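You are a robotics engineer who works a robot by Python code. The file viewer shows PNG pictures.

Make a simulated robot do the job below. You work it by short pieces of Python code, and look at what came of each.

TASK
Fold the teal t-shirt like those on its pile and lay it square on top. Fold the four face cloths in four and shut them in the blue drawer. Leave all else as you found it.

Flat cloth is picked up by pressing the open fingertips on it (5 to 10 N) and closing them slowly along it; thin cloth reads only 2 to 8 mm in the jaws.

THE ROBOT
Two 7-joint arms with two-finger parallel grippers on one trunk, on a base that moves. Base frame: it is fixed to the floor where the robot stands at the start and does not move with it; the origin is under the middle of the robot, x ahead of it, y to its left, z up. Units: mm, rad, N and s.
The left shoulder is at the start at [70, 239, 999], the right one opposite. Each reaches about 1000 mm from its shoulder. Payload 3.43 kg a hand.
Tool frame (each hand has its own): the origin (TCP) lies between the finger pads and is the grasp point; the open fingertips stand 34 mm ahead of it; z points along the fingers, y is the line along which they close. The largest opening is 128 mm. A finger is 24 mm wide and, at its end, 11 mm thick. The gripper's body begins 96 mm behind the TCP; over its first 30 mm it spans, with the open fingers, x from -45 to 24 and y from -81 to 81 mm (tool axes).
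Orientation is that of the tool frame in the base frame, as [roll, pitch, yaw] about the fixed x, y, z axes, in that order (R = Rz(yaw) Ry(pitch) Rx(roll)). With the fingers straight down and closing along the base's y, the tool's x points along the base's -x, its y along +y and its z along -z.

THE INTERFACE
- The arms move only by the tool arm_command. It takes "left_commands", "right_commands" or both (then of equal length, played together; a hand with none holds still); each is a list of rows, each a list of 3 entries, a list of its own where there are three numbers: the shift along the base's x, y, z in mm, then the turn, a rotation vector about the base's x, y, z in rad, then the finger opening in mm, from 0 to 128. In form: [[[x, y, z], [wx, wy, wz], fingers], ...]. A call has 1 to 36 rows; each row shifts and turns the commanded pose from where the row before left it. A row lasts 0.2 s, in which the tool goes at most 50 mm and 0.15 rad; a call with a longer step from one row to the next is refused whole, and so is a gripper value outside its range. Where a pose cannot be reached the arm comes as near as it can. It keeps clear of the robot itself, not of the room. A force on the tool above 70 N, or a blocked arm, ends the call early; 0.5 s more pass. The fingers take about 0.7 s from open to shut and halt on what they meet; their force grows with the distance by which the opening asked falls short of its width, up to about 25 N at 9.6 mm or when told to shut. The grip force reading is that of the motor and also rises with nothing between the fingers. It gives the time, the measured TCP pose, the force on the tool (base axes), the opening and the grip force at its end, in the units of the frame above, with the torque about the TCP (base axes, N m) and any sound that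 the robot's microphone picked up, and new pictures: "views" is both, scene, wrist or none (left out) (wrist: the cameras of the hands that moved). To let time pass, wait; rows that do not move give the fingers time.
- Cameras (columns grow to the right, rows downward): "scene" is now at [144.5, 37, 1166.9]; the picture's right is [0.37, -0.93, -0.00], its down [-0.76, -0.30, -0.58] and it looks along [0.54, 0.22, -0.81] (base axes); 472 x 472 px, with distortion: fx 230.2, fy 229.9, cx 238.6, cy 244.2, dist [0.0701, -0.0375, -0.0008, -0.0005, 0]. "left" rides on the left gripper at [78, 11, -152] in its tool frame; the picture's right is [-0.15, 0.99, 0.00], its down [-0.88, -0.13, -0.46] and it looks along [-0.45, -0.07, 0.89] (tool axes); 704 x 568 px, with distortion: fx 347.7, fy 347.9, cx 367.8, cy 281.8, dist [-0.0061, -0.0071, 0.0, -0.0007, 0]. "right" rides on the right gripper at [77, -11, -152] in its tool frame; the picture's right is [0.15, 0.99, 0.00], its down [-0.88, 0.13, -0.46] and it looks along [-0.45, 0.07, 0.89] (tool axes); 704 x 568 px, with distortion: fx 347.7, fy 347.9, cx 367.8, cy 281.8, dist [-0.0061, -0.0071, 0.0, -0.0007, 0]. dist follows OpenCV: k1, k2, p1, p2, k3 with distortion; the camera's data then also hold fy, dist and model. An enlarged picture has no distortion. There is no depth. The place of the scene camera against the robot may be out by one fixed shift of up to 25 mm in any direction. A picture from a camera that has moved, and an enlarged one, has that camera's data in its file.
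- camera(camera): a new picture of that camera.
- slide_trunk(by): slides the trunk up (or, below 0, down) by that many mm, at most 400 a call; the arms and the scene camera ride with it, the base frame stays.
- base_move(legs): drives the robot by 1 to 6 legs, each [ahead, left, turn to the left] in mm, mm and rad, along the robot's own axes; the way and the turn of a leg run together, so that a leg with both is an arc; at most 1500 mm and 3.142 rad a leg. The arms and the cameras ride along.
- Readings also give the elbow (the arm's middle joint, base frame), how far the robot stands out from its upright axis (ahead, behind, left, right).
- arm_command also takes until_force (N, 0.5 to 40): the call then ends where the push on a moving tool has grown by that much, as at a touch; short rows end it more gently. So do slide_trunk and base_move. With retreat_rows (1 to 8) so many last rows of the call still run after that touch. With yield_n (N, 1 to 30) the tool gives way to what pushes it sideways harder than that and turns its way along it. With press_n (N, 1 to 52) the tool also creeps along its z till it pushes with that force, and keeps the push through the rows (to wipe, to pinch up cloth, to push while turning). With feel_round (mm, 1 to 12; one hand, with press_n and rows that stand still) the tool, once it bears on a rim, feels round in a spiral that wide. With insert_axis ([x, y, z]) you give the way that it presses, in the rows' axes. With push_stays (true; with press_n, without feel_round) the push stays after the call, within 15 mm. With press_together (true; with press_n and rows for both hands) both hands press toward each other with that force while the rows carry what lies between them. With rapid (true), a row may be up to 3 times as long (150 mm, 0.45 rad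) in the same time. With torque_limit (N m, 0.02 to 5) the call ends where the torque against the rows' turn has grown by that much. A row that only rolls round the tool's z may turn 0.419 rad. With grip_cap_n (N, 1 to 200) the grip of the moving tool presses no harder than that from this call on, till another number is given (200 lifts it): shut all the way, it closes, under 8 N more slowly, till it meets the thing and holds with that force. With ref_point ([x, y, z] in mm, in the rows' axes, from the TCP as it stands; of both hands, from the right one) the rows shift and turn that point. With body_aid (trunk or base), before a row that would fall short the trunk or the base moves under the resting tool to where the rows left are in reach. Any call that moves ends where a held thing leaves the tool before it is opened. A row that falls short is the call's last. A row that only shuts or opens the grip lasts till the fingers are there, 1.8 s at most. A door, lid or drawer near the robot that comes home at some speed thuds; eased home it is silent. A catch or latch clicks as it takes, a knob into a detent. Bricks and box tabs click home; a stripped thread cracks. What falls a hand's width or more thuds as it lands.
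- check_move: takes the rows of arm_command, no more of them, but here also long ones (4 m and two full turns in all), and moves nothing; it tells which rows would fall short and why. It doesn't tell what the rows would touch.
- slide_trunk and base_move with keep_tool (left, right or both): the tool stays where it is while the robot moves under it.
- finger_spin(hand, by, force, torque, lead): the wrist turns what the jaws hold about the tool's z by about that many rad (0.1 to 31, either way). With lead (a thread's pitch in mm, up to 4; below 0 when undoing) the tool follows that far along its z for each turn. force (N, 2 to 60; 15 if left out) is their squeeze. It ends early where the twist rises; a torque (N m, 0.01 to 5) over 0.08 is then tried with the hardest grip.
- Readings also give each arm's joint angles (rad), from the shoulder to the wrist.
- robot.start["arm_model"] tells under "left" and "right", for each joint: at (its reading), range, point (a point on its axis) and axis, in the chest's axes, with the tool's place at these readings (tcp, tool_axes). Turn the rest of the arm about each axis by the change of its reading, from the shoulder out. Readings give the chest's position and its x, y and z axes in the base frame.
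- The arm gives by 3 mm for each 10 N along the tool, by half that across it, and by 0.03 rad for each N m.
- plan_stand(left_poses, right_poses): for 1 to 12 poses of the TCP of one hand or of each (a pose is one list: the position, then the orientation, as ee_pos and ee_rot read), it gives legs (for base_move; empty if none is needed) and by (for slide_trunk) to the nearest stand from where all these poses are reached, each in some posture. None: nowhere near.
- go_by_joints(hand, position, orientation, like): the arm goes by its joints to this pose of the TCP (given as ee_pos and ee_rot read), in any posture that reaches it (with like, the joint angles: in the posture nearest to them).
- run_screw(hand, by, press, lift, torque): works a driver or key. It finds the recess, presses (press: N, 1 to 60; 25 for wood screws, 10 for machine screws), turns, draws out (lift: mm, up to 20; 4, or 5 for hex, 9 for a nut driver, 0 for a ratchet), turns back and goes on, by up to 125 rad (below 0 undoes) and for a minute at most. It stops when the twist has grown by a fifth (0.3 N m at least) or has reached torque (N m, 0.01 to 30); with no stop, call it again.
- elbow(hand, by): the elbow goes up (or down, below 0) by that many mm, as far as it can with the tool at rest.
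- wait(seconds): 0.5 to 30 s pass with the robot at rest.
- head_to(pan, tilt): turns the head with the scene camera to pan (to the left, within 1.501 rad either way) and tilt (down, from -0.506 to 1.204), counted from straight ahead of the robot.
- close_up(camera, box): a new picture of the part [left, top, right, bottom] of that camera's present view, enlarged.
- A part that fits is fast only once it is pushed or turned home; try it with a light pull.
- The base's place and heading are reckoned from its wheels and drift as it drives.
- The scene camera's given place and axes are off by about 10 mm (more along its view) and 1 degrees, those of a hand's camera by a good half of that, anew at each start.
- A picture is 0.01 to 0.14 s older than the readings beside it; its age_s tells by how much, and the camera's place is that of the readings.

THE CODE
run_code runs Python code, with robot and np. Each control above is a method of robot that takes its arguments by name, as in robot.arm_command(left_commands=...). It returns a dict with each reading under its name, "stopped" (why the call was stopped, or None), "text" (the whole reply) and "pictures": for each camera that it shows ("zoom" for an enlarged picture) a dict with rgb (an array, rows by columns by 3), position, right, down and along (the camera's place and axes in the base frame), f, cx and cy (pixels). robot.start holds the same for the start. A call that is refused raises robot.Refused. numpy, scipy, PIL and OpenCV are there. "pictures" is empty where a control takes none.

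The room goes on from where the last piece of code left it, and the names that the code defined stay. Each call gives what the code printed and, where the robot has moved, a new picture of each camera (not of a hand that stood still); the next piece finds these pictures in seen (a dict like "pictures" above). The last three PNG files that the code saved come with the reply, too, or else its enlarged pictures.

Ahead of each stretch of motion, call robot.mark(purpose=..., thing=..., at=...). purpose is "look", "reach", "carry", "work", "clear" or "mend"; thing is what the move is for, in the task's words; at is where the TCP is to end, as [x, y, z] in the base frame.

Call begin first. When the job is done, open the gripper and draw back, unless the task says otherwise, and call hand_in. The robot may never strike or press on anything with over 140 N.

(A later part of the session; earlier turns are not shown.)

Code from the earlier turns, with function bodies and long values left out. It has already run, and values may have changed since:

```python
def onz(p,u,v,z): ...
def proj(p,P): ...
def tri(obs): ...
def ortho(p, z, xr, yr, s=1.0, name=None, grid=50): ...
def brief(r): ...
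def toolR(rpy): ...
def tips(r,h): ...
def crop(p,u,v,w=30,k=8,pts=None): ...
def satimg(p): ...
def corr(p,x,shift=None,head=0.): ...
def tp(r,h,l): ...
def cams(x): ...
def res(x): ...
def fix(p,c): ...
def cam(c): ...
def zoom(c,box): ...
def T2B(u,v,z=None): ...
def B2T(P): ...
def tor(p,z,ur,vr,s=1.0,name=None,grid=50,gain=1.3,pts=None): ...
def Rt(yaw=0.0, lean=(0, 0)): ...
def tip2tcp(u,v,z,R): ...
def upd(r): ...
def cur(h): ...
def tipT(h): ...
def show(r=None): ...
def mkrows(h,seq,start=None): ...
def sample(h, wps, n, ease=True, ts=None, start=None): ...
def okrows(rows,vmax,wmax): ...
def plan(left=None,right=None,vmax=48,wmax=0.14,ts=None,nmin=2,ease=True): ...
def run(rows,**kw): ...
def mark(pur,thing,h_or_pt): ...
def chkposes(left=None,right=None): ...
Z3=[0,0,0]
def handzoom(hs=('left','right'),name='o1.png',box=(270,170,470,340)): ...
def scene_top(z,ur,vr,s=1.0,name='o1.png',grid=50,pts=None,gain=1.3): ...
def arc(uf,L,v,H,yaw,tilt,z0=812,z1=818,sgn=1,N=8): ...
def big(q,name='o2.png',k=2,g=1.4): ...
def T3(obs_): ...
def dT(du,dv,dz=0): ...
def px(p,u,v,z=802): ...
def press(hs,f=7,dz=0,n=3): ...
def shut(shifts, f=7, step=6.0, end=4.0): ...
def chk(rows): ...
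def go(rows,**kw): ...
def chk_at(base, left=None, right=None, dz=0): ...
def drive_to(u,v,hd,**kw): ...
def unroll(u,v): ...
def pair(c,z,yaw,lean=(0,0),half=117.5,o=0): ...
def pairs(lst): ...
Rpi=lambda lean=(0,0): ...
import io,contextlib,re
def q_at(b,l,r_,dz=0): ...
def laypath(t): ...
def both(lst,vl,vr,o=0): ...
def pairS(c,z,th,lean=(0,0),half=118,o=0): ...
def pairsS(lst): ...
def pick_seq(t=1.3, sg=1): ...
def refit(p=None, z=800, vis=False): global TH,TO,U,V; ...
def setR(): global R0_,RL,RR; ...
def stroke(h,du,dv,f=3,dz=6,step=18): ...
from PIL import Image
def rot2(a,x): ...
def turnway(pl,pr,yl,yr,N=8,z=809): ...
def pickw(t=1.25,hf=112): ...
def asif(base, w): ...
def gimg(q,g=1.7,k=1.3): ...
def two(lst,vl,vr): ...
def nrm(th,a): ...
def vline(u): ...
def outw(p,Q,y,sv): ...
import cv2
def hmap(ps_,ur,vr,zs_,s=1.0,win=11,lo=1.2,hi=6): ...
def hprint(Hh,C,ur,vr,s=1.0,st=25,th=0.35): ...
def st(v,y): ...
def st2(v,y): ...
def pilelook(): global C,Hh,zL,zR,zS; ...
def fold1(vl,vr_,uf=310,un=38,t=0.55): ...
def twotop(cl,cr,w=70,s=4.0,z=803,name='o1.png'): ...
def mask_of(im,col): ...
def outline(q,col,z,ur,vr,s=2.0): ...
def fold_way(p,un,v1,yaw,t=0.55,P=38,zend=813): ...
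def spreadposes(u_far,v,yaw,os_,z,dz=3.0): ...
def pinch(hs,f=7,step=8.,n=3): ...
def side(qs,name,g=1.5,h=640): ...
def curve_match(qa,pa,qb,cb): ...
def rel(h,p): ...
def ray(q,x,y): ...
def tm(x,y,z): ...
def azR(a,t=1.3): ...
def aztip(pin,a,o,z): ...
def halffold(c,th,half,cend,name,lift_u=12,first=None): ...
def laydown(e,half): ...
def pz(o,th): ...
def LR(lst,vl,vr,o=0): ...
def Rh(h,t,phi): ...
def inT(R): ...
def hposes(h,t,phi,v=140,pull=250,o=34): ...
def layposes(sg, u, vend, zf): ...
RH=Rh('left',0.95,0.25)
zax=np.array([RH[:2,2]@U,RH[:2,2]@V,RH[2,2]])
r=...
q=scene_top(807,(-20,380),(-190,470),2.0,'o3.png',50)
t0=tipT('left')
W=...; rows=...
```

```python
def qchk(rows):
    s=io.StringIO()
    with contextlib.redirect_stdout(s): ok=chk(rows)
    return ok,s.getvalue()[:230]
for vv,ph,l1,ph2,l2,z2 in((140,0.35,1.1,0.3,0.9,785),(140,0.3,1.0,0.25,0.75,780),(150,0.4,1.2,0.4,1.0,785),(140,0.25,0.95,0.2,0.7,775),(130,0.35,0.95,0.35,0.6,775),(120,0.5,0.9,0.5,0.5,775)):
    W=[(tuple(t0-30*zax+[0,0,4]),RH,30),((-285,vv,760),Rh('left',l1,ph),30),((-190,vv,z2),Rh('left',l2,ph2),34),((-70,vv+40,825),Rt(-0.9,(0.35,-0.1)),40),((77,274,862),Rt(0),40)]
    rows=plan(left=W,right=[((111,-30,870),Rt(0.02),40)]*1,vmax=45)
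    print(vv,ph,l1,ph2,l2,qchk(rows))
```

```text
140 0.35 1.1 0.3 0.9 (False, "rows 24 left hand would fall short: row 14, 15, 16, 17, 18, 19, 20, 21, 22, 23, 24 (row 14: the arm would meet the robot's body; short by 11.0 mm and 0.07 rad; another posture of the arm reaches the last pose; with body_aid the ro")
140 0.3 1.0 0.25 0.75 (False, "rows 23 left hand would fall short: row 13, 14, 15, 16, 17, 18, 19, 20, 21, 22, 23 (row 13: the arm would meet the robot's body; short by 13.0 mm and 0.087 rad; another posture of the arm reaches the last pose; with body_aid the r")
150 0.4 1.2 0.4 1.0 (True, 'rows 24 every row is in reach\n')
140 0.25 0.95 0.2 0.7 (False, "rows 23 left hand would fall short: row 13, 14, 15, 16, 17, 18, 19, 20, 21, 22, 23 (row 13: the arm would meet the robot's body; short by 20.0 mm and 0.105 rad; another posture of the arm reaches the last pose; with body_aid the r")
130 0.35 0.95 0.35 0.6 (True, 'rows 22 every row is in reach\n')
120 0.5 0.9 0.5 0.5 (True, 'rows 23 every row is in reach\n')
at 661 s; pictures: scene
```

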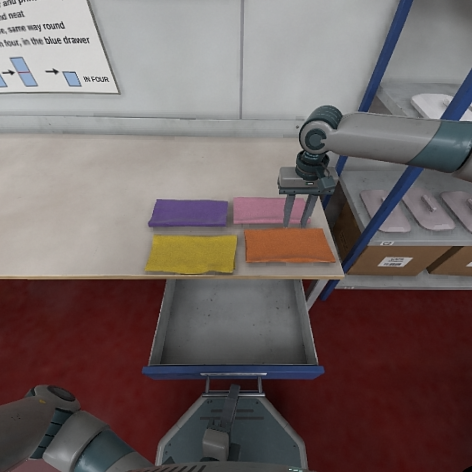

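```python
okk=False
for vv,ph,l1,ph2,l2 in((130,0.38,1.0,0.4,0.65),(125,0.45,1.0,0.45,0.6),(120,0.5,1.0,0.5,0.6),(130,0.45,1.15,0.45,0.8)):
    W=[(tuple(t0-30*zax+[0,0,4]),RH,30),((-288,vv,778),Rh('left',l1,ph),30),((-190,vv,795),Rh('left',l2,ph2),34),((-70,vv+45,832),Rt(-0.9,(0.3,-0.12)),40),((77,274,862),Rt(0),40)]
    rows=plan(left=W,right=[((111,-30,870),Rt(0.02),40)],vmax=45)
    okk,tx=qchk(rows);print(vv,ph,okk,tx[:120])
    if okk: break
if okk:
    mark('clear','blue drawer: handle',tuple(t0-30*zax))
    r=run({'left':[[Z3,Z3,30]]})
    mark('reach','yellow face cloth',(77,274,807))
    rows=plan(left=W,right=[((111,-30,870),Rt(0.02),40)],vmax=45)
    r=go(rows)
```

```text
130 0.38 False rows 25 left hand would fall short: row 8 (row 8: joint 4 at its end (1 is at the shoulder); short by 17.0 mm and 0.052 
125 0.45 False rows 23 left hand would fall short: row 7, 8 (row 7: joint 4 at its end (1 is at the shoulder); short by 5.0 mm and 0.01
120 0.5 False rows 23 left hand would fall short: row 8 (row 8: joint 4 at its end (1 is at the shoulder); short by 31.0 mm and 0.122 
130 0.45 True rows 25 every row is in reach

t 663.3 stopped None
  left tip [-270.5  137.7  664.9] z-axis [ 0.79 -0.25 -0.56] F [-1.0, 1.3, 2.5] M [-0.14, 0.3, -0.12] open 30.2 gf 0.0 q [ 0.28  0.34 -2.06  2.02 -0.88 -1.71  0.24]
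  right tip [112.9 -31.3 904.7] z-axis [-0.01 -0.01 -1.  ] F [0.1, 0.2, -0.4] M [-0.05, 0.0, -0.04] open 39.1 gf 0.0 q [ 1.49  0.62 -1.63  1.71  1.49 -1.48  1.1 ]
rows 25 every row is in reach
t 669.6 stopped None
  left tip [ 73.9 273.5 863.6] z-axis [-0.    0.01 -1.  ] F [-0.2, 0.1, 0.0] M [-0.04, -0.04, -0.02] open 39.3 gf 0.0 q [ 1.12  0.51 -1.23  1.8   1.21 -1.77  1.2 ]
  right tip [110.8 -31.5 870.1] z-axis [ 0.   -0.01 -1.  ] F [0.0, 0.0, 0.0] M [-0.01, 0.0, 0.0] open 39.1 gf 0.0 q [ 1.44  0.62 -1.65  1.71  1.44 -1.43  1.08]
at 670 s; pictures: scene, right, left
```

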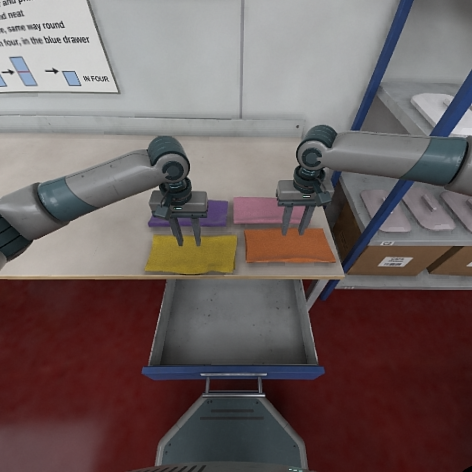

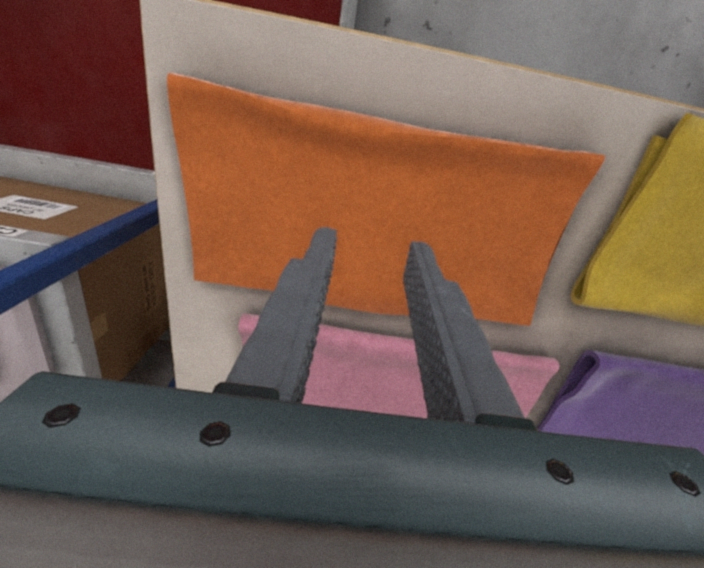

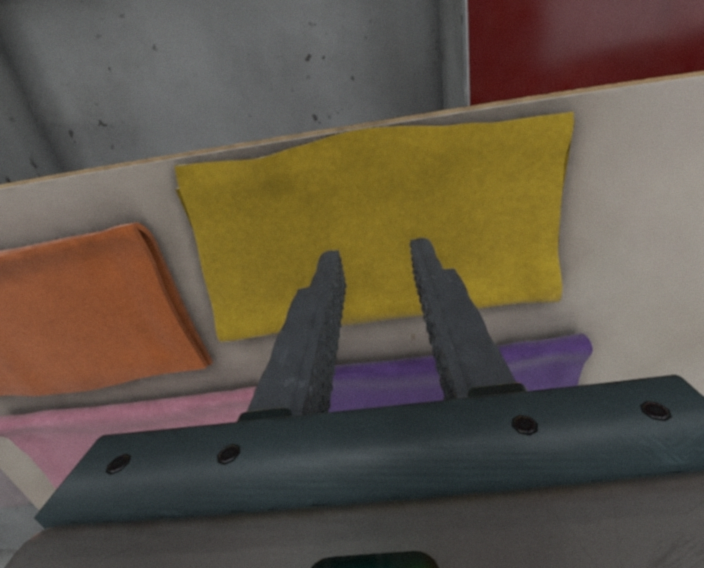

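```python
pl=cam('left');pr=cam('right')
zl=zoom('left',(0,0,480,200));qs=zoom('scene',(140,230,330,420))
ur=(-90,-5);vr=(-40,330)
best=[]
for z in np.arange(615,670,2.):
    ims=[]
    for p in(pl,qs):
        g=np.array(tor(p,z,ur,vr,1.0,None,0,1.0)).astype(np.float32).mean(2);g=np.log(g+8);ims.append(cv2.GaussianBlur(g,(0,0),1.2)-cv2.GaussianBlur(g,(0,0),5))
    a,b=[x[12:-8,20:170] for x in ims];res_=cv2.matchTemplate(b,a[6:-6,6:-6].copy(),cv2.TM_CCOEFF_NORMED);i,j=np.unravel_index(res_.argmax(),res_.shape);best.append((z,i-6,j-6,round(float(res_.max()),2)))
print(best)
a=tor(pl,640,(-120,20),(-80,380),2.0,None,50,2.2);b=tor(qs,640,(-120,20),(-80,380),2.0,None,50,1.8)
Image.fromarray(np.vstack([a,b])).save('o1.png')
for p,col,ur_,vr_ in((pl,'yellow',(-5,175),(120,430)),(pr,'orange',(20,200),(-185,125))): outline(p,col,807,ur_,vr_)
a=tor(pl,807,(-10,200),(120,430),2.6,None,25,1.4);b=tor(pr,807,(-10,200),(-185,125),2.6,None,25,1.4)
Image.fromarray(np.hstack([a,b])).save('o2.png')
```

```text
[(np.float64(615.0), np.int64(3), np.int64(-6), 0.05), (np.float64(617.0), np.int64(4), np.int64(-6), 0.06), (np.float64(619.0), np.int64(5), np.int64(-6), 0.07), (np.float64(621.0), np.int64(-6), np.int64(-6), 0.12), (np.float64(623.0), np.int64(-6), np.int64(-6), 0.36), (np.float64(625.0), np.int64(-6), np.int64(-5), 0.62), (np.float64(627.0), np.int64(-6), np.int64(-4), 0.81), (np.float64(629.0), np.int64(-6), np.int64(-4), 0.91), (np.float64(631.0), np.int64(-5), np.int64(-3), 0.91), (np.float64(633.0), np.int64(-4), np.int64(-3), 0.91), (np.float64(635.0), np.int64(-3), np.int64(-2), 0.92), (np.float64(637.0), np.int64(-2), np.int64(-2), 0.92), (np.float64(639.0), np.int64(-1), np.int64(-1), 0.92), (np.float64(641.0), np.int64(0), np.int64(-1), 0.92), (np.float64(643.0), np.int64(1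), np.int64(0), 0.91), (np.float64(645.0), np.int64(2), np.int64(0), 0.92), (np.float64(647.0), np.int64(3), np.int64(1), 0.91), (np.float64(649.0), np.int64(4), np.int64(1), 0.92), (np.float64(651.0), np.int64(5), np.int64(2), 0.91), (np.float64(653.0), np.int64(6), np.int64(2), 0.92), (np.float64(655.0), np.int64(6), np.int64(3), 0.83), (np.float64(657.0), np.int64(6), np.int64(4), 0.61), (np.float64(659.0), np.int64(6), np.int64(4), 0.36), (np.float64(661.0), np.int64(6), np.int64(5), 0.14), (np.float64(663.0), np.int64(-4), np.int64(6), 0.09), (np.float64(665.0), np.int64(-3), np.int64(6), 0.07), (np.float64(667.0), np.int64(-6), np.int64(-3), 0.06), (np.float64(669.0), np.int64(-6), np.int64(-3), 0.05)]
yellow {'FL': (150, 408), 'FR': (148, 132), 'NL': (16, 406), 'NR': (9, 148)} area 328 rect [ 77. 270.] [281. 145.] 89.8
orange {'FL': (174, 110), 'FR': (181, -158), 'NL': (42, 110), 'NR': (44, -167)} area 324 rect [114. -28.] [143. 279.] 0.4
at 670 s; pictures: o1.png, o2.png
```

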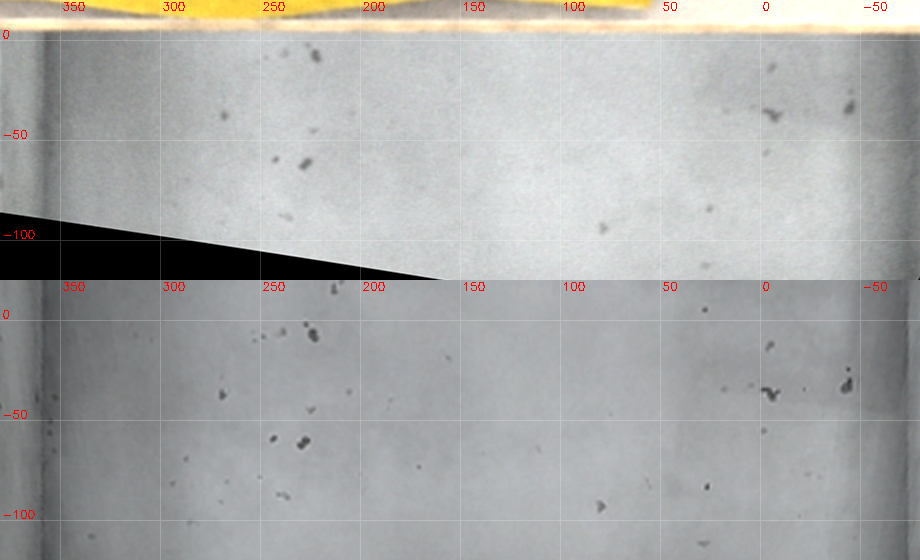

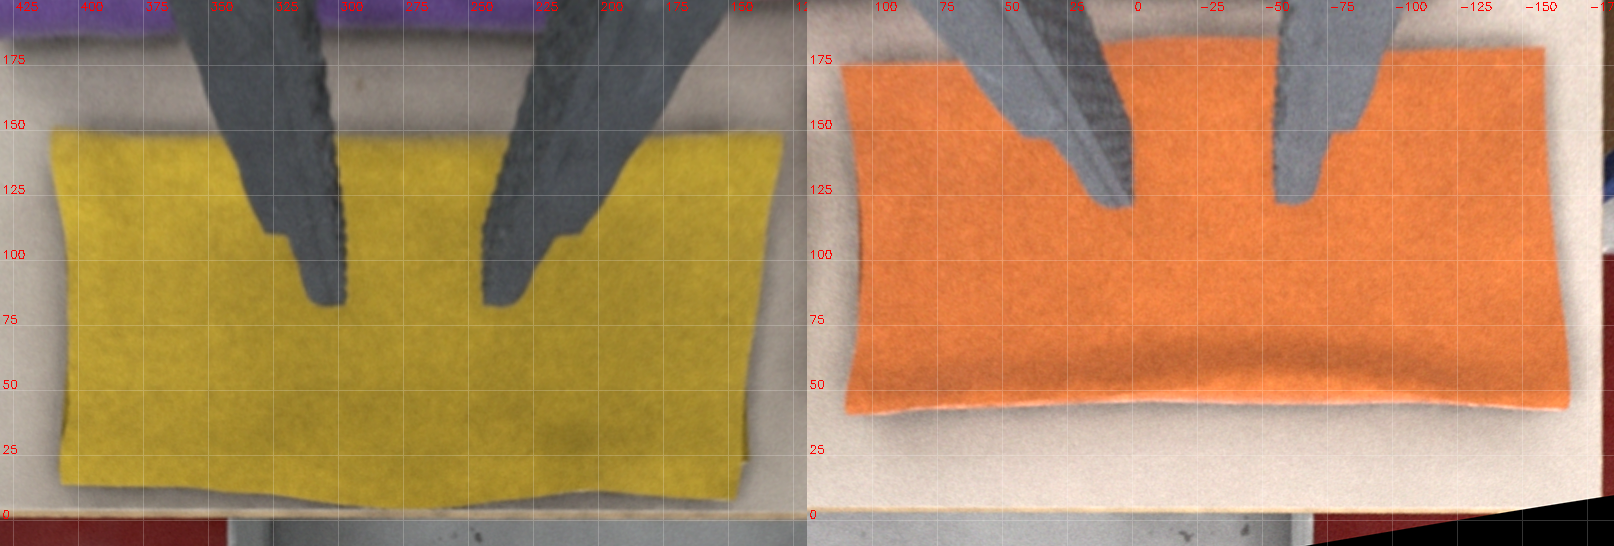

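```python
ZF=641.
mark('reach','orange face cloth',(113,-31,807))
r=go(plan(right=[((113,-31,840),Rt(0.02),46),((113,-31,811),Rt(0.02),46)],vmax=28))
r=pinch(['right'],8)
handzoom(('right',),'o1.png',(200,60,560,350))
zs=zoom('scene',(235,180,345,290));big(zs,'o2.png',2,1.3)
```

```text
rows 3 every row is in reach
t 670.8 stopped None
  left tip [ 73.6 273.2 863.7] z-axis [-0.    0.01 -1.  ] F [-0.3, 0.2, 0.1] M [-0.05, -0.07, -0.03] open 39.3 gf 0.0 q [ 1.12  0.51 -1.23  1.8   1.21 -1.77  1.2 ]
  right tip [113.1 -30.6 811. ] z-axis [-0.  0. -1.] F [-0.2, 0.5, 0.6] M [-0.12, -0.07, -0.03] open 46.2 gf 0.2 q [ 1.35  0.6  -1.67  1.65  1.37 -1.36  1.05]
t 671.8 stopped None
  left tip [ 73.4 273.5 863.8] z-axis [-0.    0.01 -1.  ] F [-0.3, 0.2, 0.0] M [-0.06, -0.08, -0.01] open 39.3 gf 0.0 q [ 1.12  0.51 -1.23  1.8   1.21 -1.77  1.2 ]
  right tip [113.1 -30.8 807.3] z-axis [ 0.    0.01 -1.  ] F [-0.7, -0.2, 6.7] M [0.0, 0.01, 0.0] open 46.0 gf 0.0 q [ 1.34  0.6  -1.67  1.64  1.36 -1.35  1.05]
t 674.6 stopped None
  left tip [ 73.5 273.5 863.8] z-axis [-0.    0.01 -1.  ] F [-0.3, -0.1, -0.2] M [-0.02, -0.07, -0.01] open 39.3 gf 0.1 q [ 1.12  0.51 -1.23  1.8   1.21 -1.77  1.2 ]
  right tip [113.5 -31.1 808. ] z-axis [ 0.    0.01 -1.  ] F [-0.3, -0.4, 8.0] M [-0.03, 0.08, -0.02] open 8.8 gf 25.1 q [ 1.34  0.6  -1.67  1.64  1.36 -1.35  1.05]
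at 675 s; pictures: scene, right, o1.png, o2.png
```

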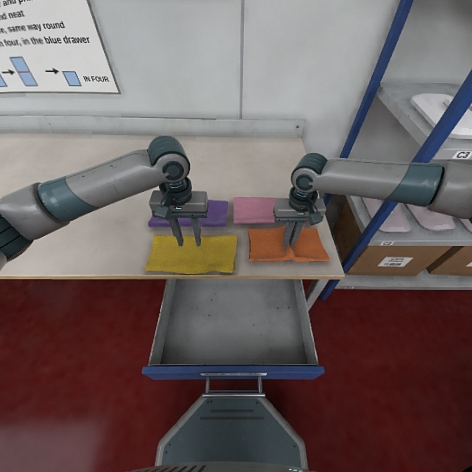

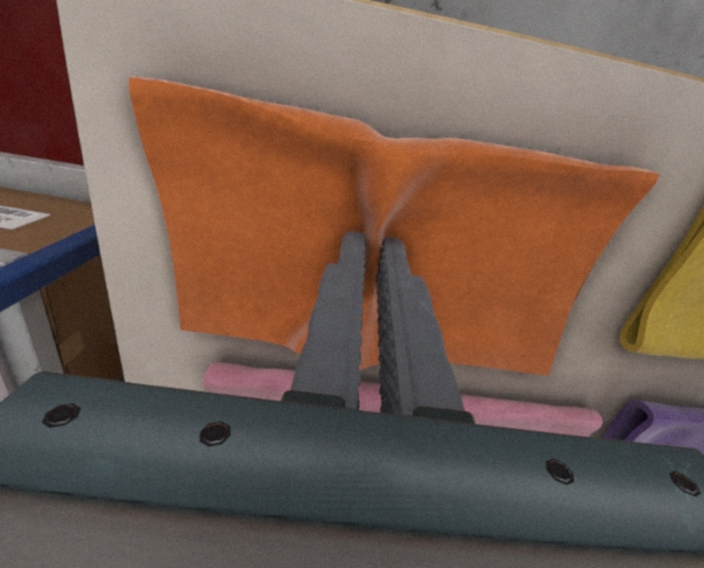

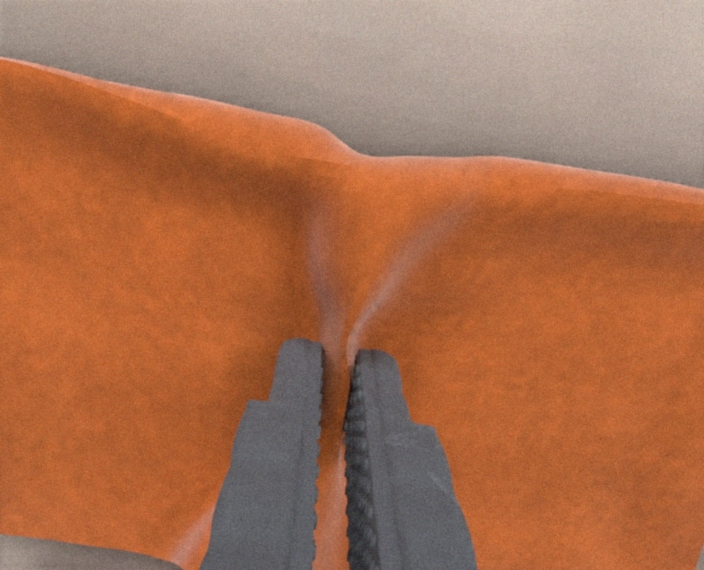

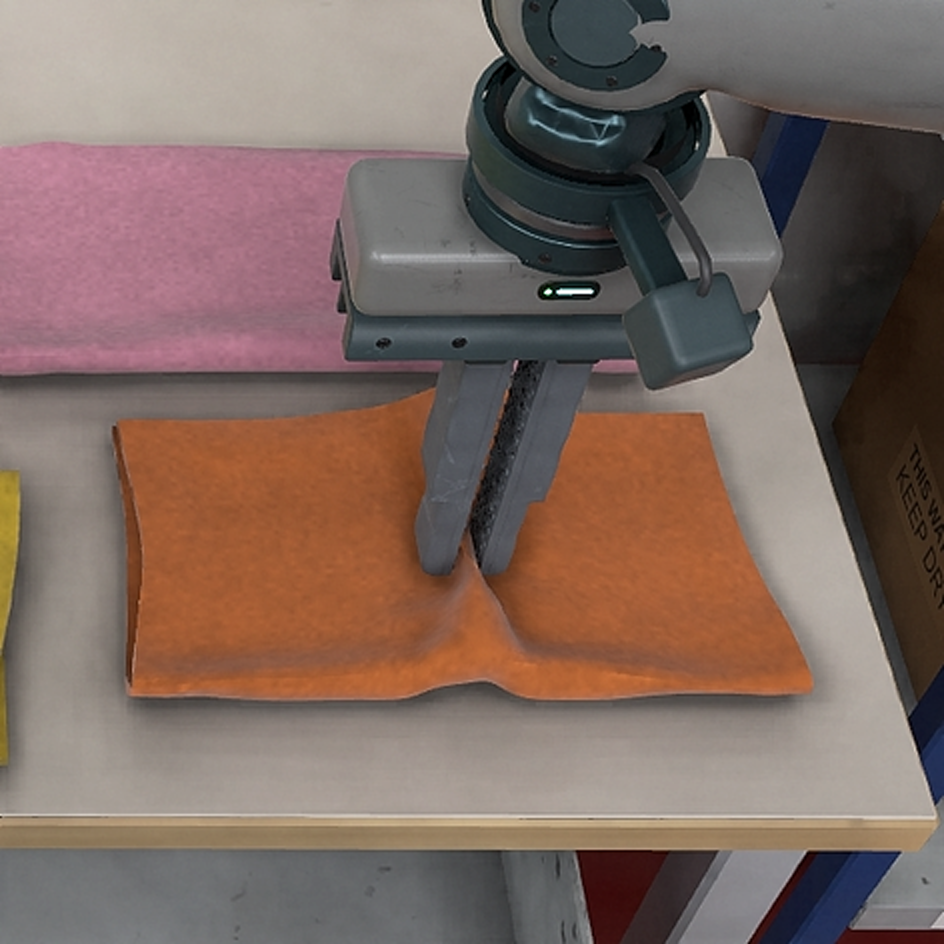

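```python
mark('work','orange face cloth: fold in four',(70,-33,950))
r=go(plan(right=[((112,-31,870),Rt(0.02),0),((80,-33,950),Rt(0),0)],vmax=30))
handzoom(('right',),'o1.png',(200,60,560,350))
zs=zoom('scene',(245,150,355,260));big(zs,'o2.png',2,1.3)
pl=cam('left');big(pl,'o3.png',1.5,1.5)
```

```text
rows 6 every row is in reach
t 676.3 stopped None
  left tip [ 73.6 273.2 863.8] z-axis [-0.    0.01 -1.  ] F [-1.2, -0.4, 0.1] M [0.03, -0.23, -0.01] open 39.3 gf 0.1 q [ 1.12  0.51 -1.22  1.8   1.21 -1.77  1.2 ]
  right tip [ 79.5 -33.4 946.1] z-axis [ 0. -0. -1.] F [-0.1, 0.3, -0.5] M [-0.04, -0.03, -0.01] open 8.4 gf 25.0 q [ 1.53  0.68 -1.58  1.86  1.53 -1.54  1.17]
at 679 s; pictures: scene, right, o1.png, o2.png, o3.png
```

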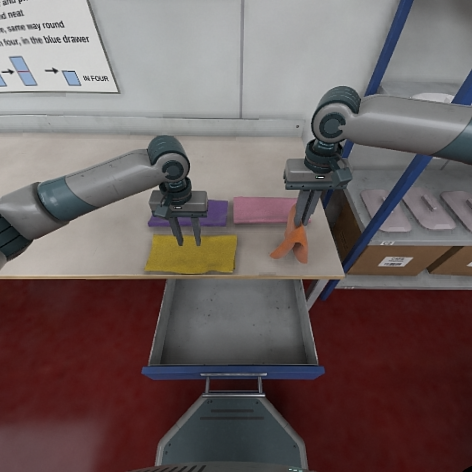

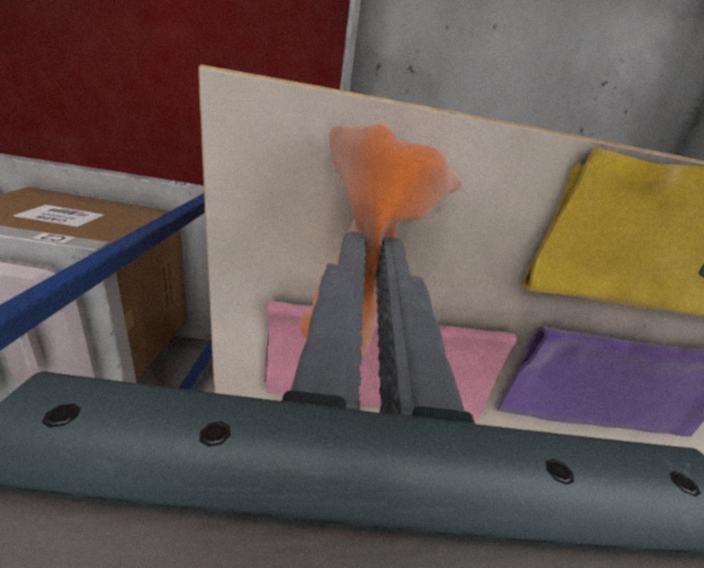

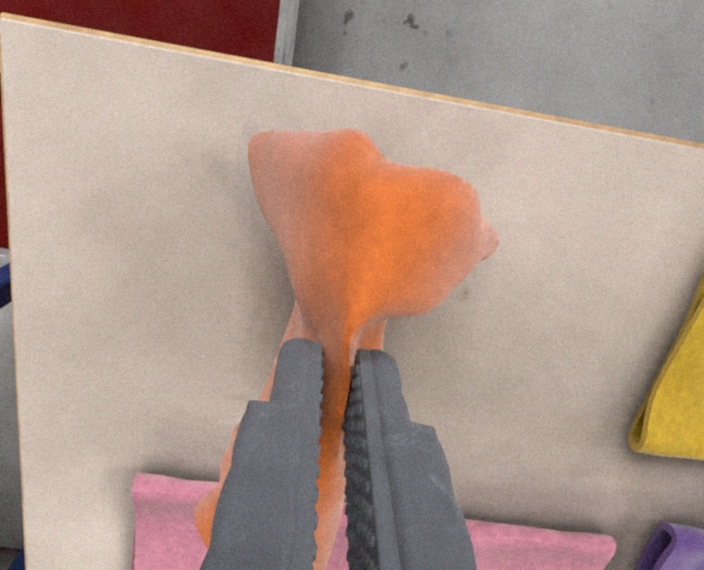

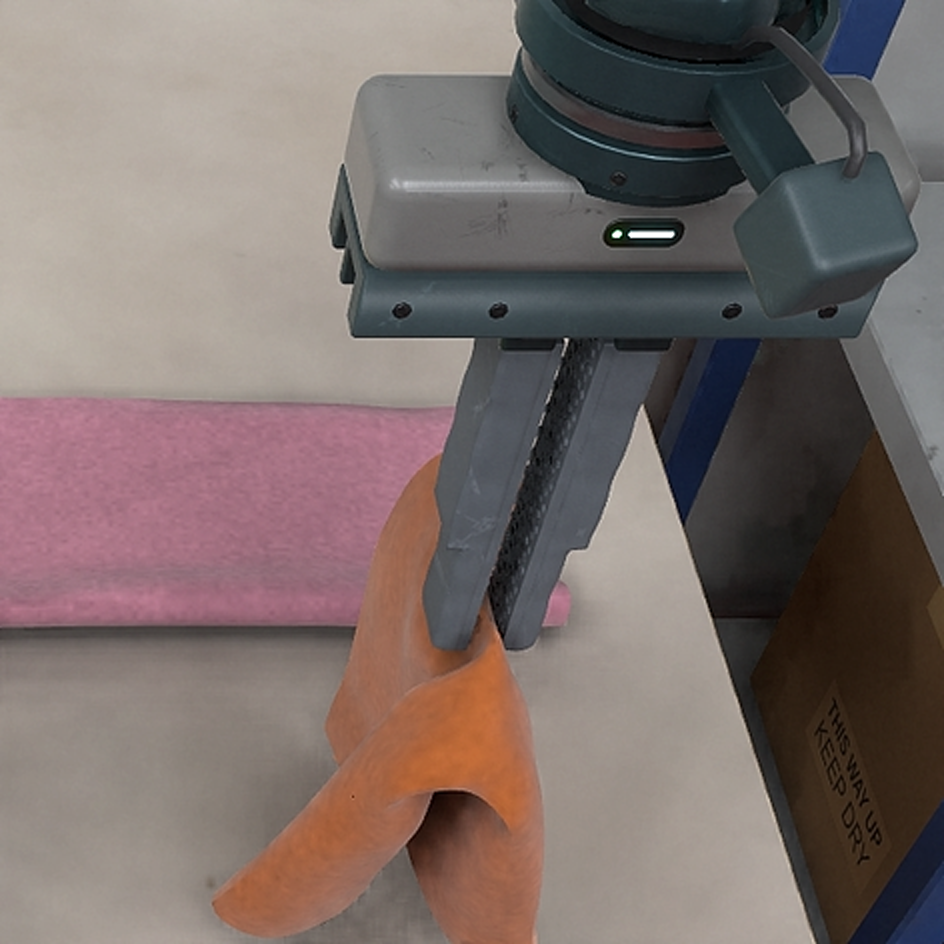

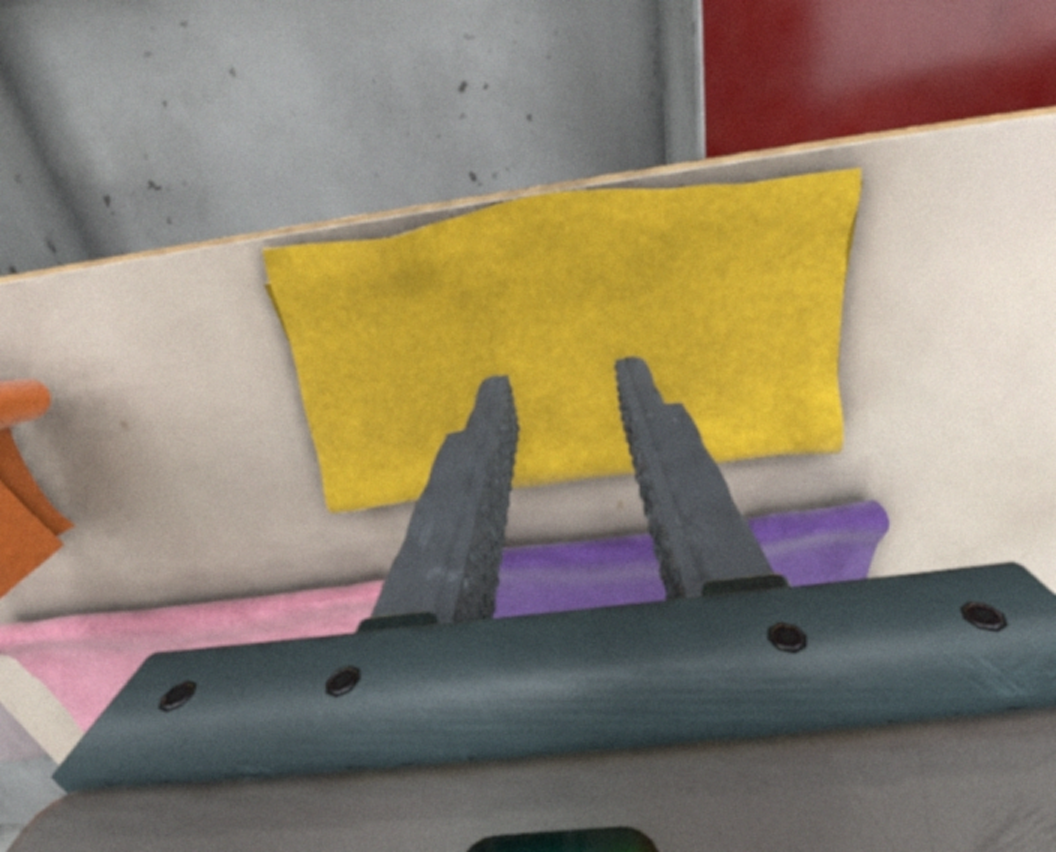

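```python
zs=zoom('scene',(255,195,330,270));big(zs,'o2.png',2,1.3)
zl=zoom('left',(0,220,160,440));zr=zoom('right',(280,100,480,380));side([zl,zr],'o1.png',1.6,700)
```

```text
at 679 s; pictures: o2.png, o1.png
```

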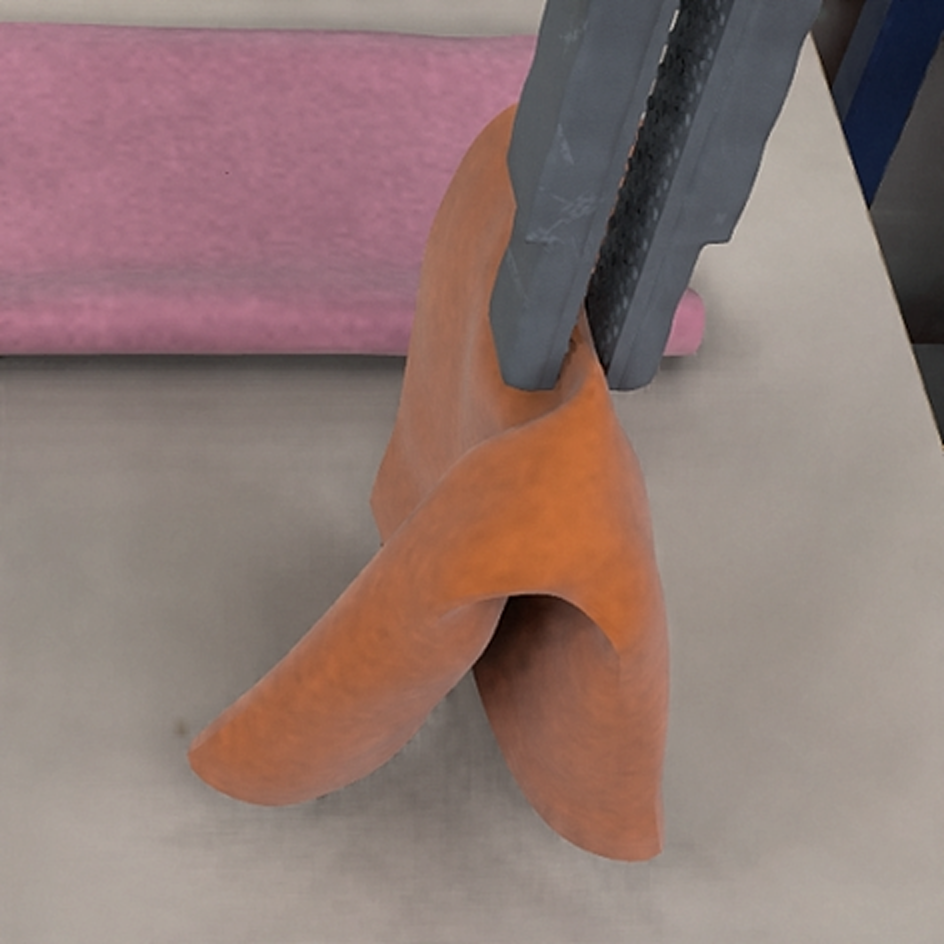

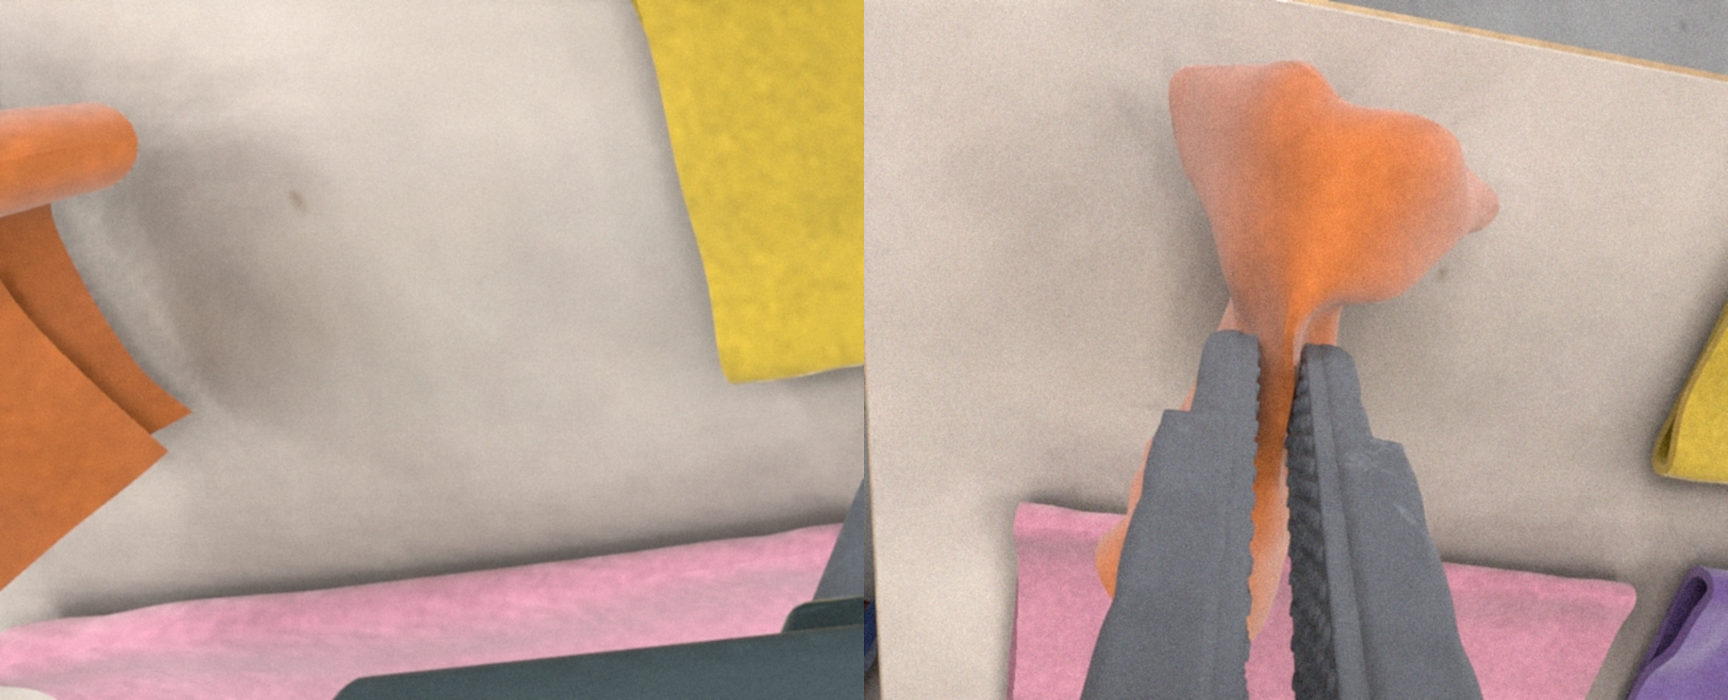

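```python
k=zr['rgb'].shape[0]/700
print(T3([(zs,655/2,858/2),(zr,(1178-864)*k,72*k)]),T3([(zs,190/2,757/2),(zr,(1497-864)*k,205*k)]))
UD=-115.
mark('carry','orange face cloth: into the blue drawer',(UD,0,ZF+22))
rows=plan(right=[((-20,20,950),Rt(0),0),((-105,110,915),Rt(0),0),((UD,165,800),Rt(0),0)],vmax=32)
r=go(rows)
zs=zoom('scene',(180,240,290,350));big(zs,'o2.png',2,1.3)
zl=zoom('left',(0,0,400,200));big(zl,'o1.png',1.5,1.8)
```

```text
(array([ 29.2, -72.4, 822.1]), [0.3, 0.3]) (array([ 51.6,  36.7, 830.8]), [0.1, 0.1])
rows 16 every row is in reach
t 683.1 stopped None
  left tip [ 73.6 273.6 863.7] z-axis [-0.  0. -1.] F [-0.8, 0.0, 0.4] M [-0.02, -0.15, -0.01] open 39.3 gf 0.0 q [ 1.12  0.51 -1.23  1.8   1.21 -1.77  1.2 ]
  right tip [-115.5  165.9  800.4] z-axis [-0.01 -0.   -1.  ] F [0.4, 0.2, 0.2] M [-0.02, 0.04, -0.01] open 8.4 gf 25.3 q [ 1.27  0.24 -1.78  2.11  1.18 -1.48  1.91]
at 683 s; pictures: scene, right, o2.png, o1.png
```

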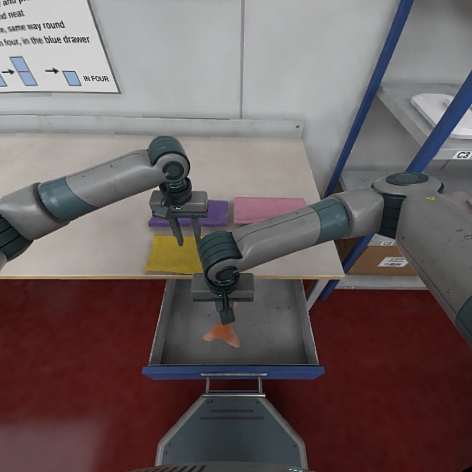

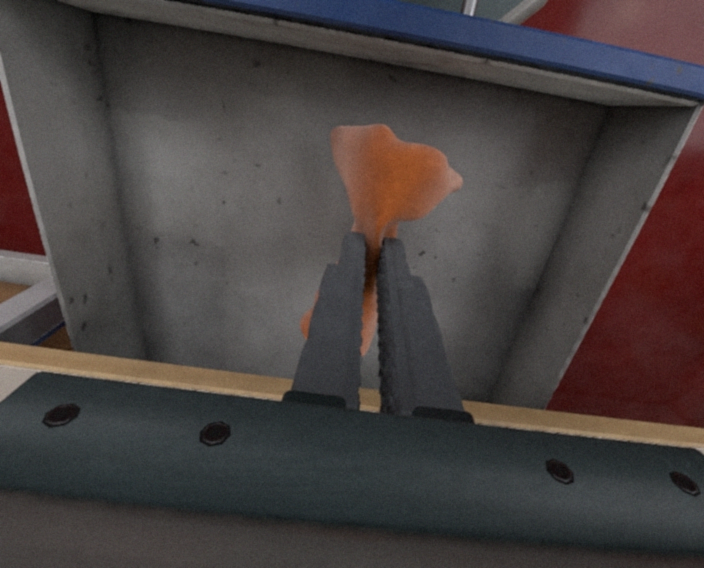

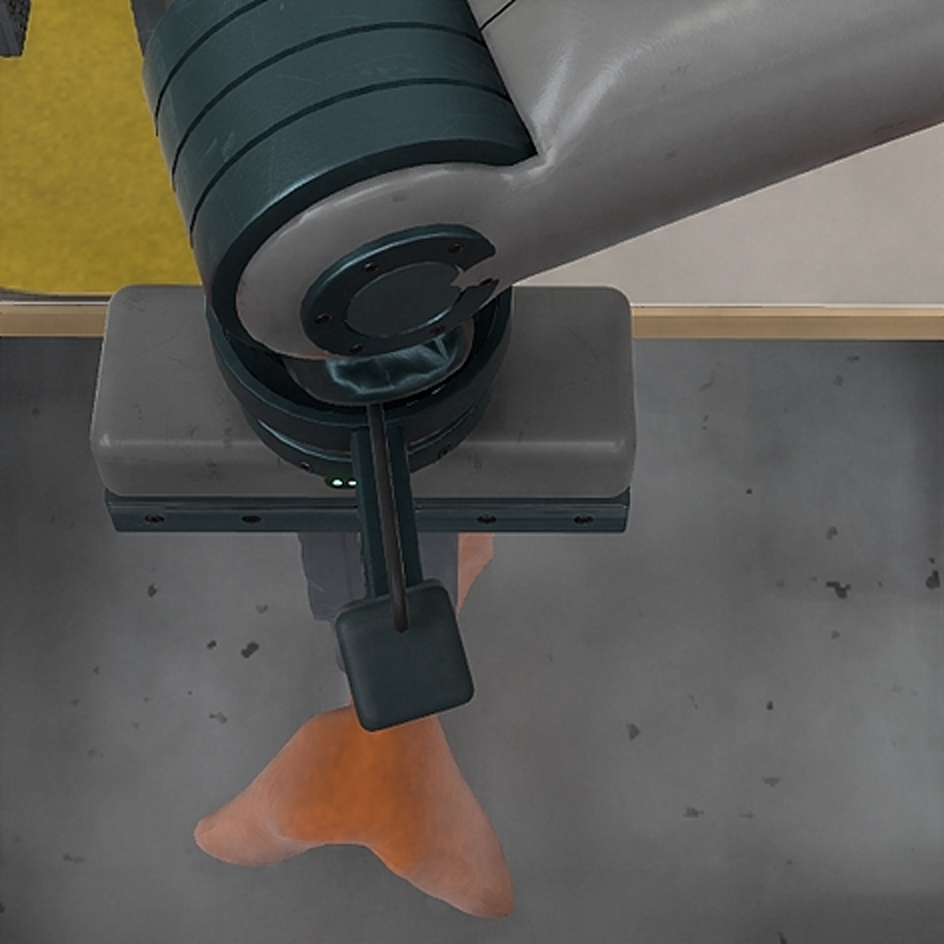

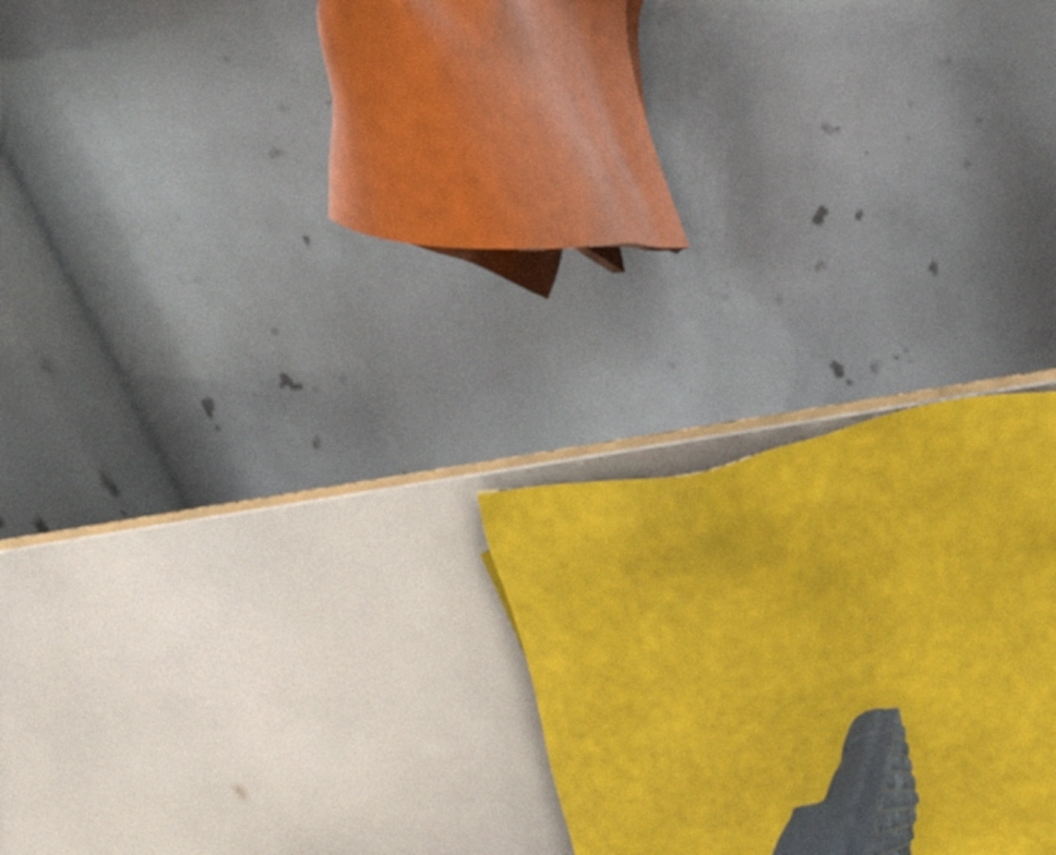

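```python
def LP(lst,sg,u): return [((u,v,z),Rt(0,(0,sg*t)),0) for v,z,t in lst]
r=go(plan(right=LP([(158,772,0.12),(135,754,0.22),(105,740,0.28),(78,722,0.3)],1,UD),vmax=22))
zs=zoom('scene',(200,250,310,360));big(zs,'o2.png',2,1.5)
side([zoom('left',(0,0,400,200)),cam('right')],'o1.png',1.8,650)
```

```text
rows 9 every row is in reach
t 685.7 stopped None
  left tip [ 73.5 272.8 863.8] z-axis [-0.    0.01 -1.  ] F [-0.9, -0.1, 0.6] M [0.01, -0.17, -0.02] open 39.3 gf 0.0 q [ 1.12  0.51 -1.23  1.8   1.21 -1.77  1.2 ]
  right tip [-115.    77.1  721.5] z-axis [ 0.    0.3  -0.95] F [0.6, 1.5, 0.1] M [-0.32, 0.06, 0.06] open 8.2 gf 25.2 q [ 1.09  0.66 -1.84  2.17  0.9  -1.06  1.64]
at 686 s; pictures: scene, right, o2.png, o1.png
```

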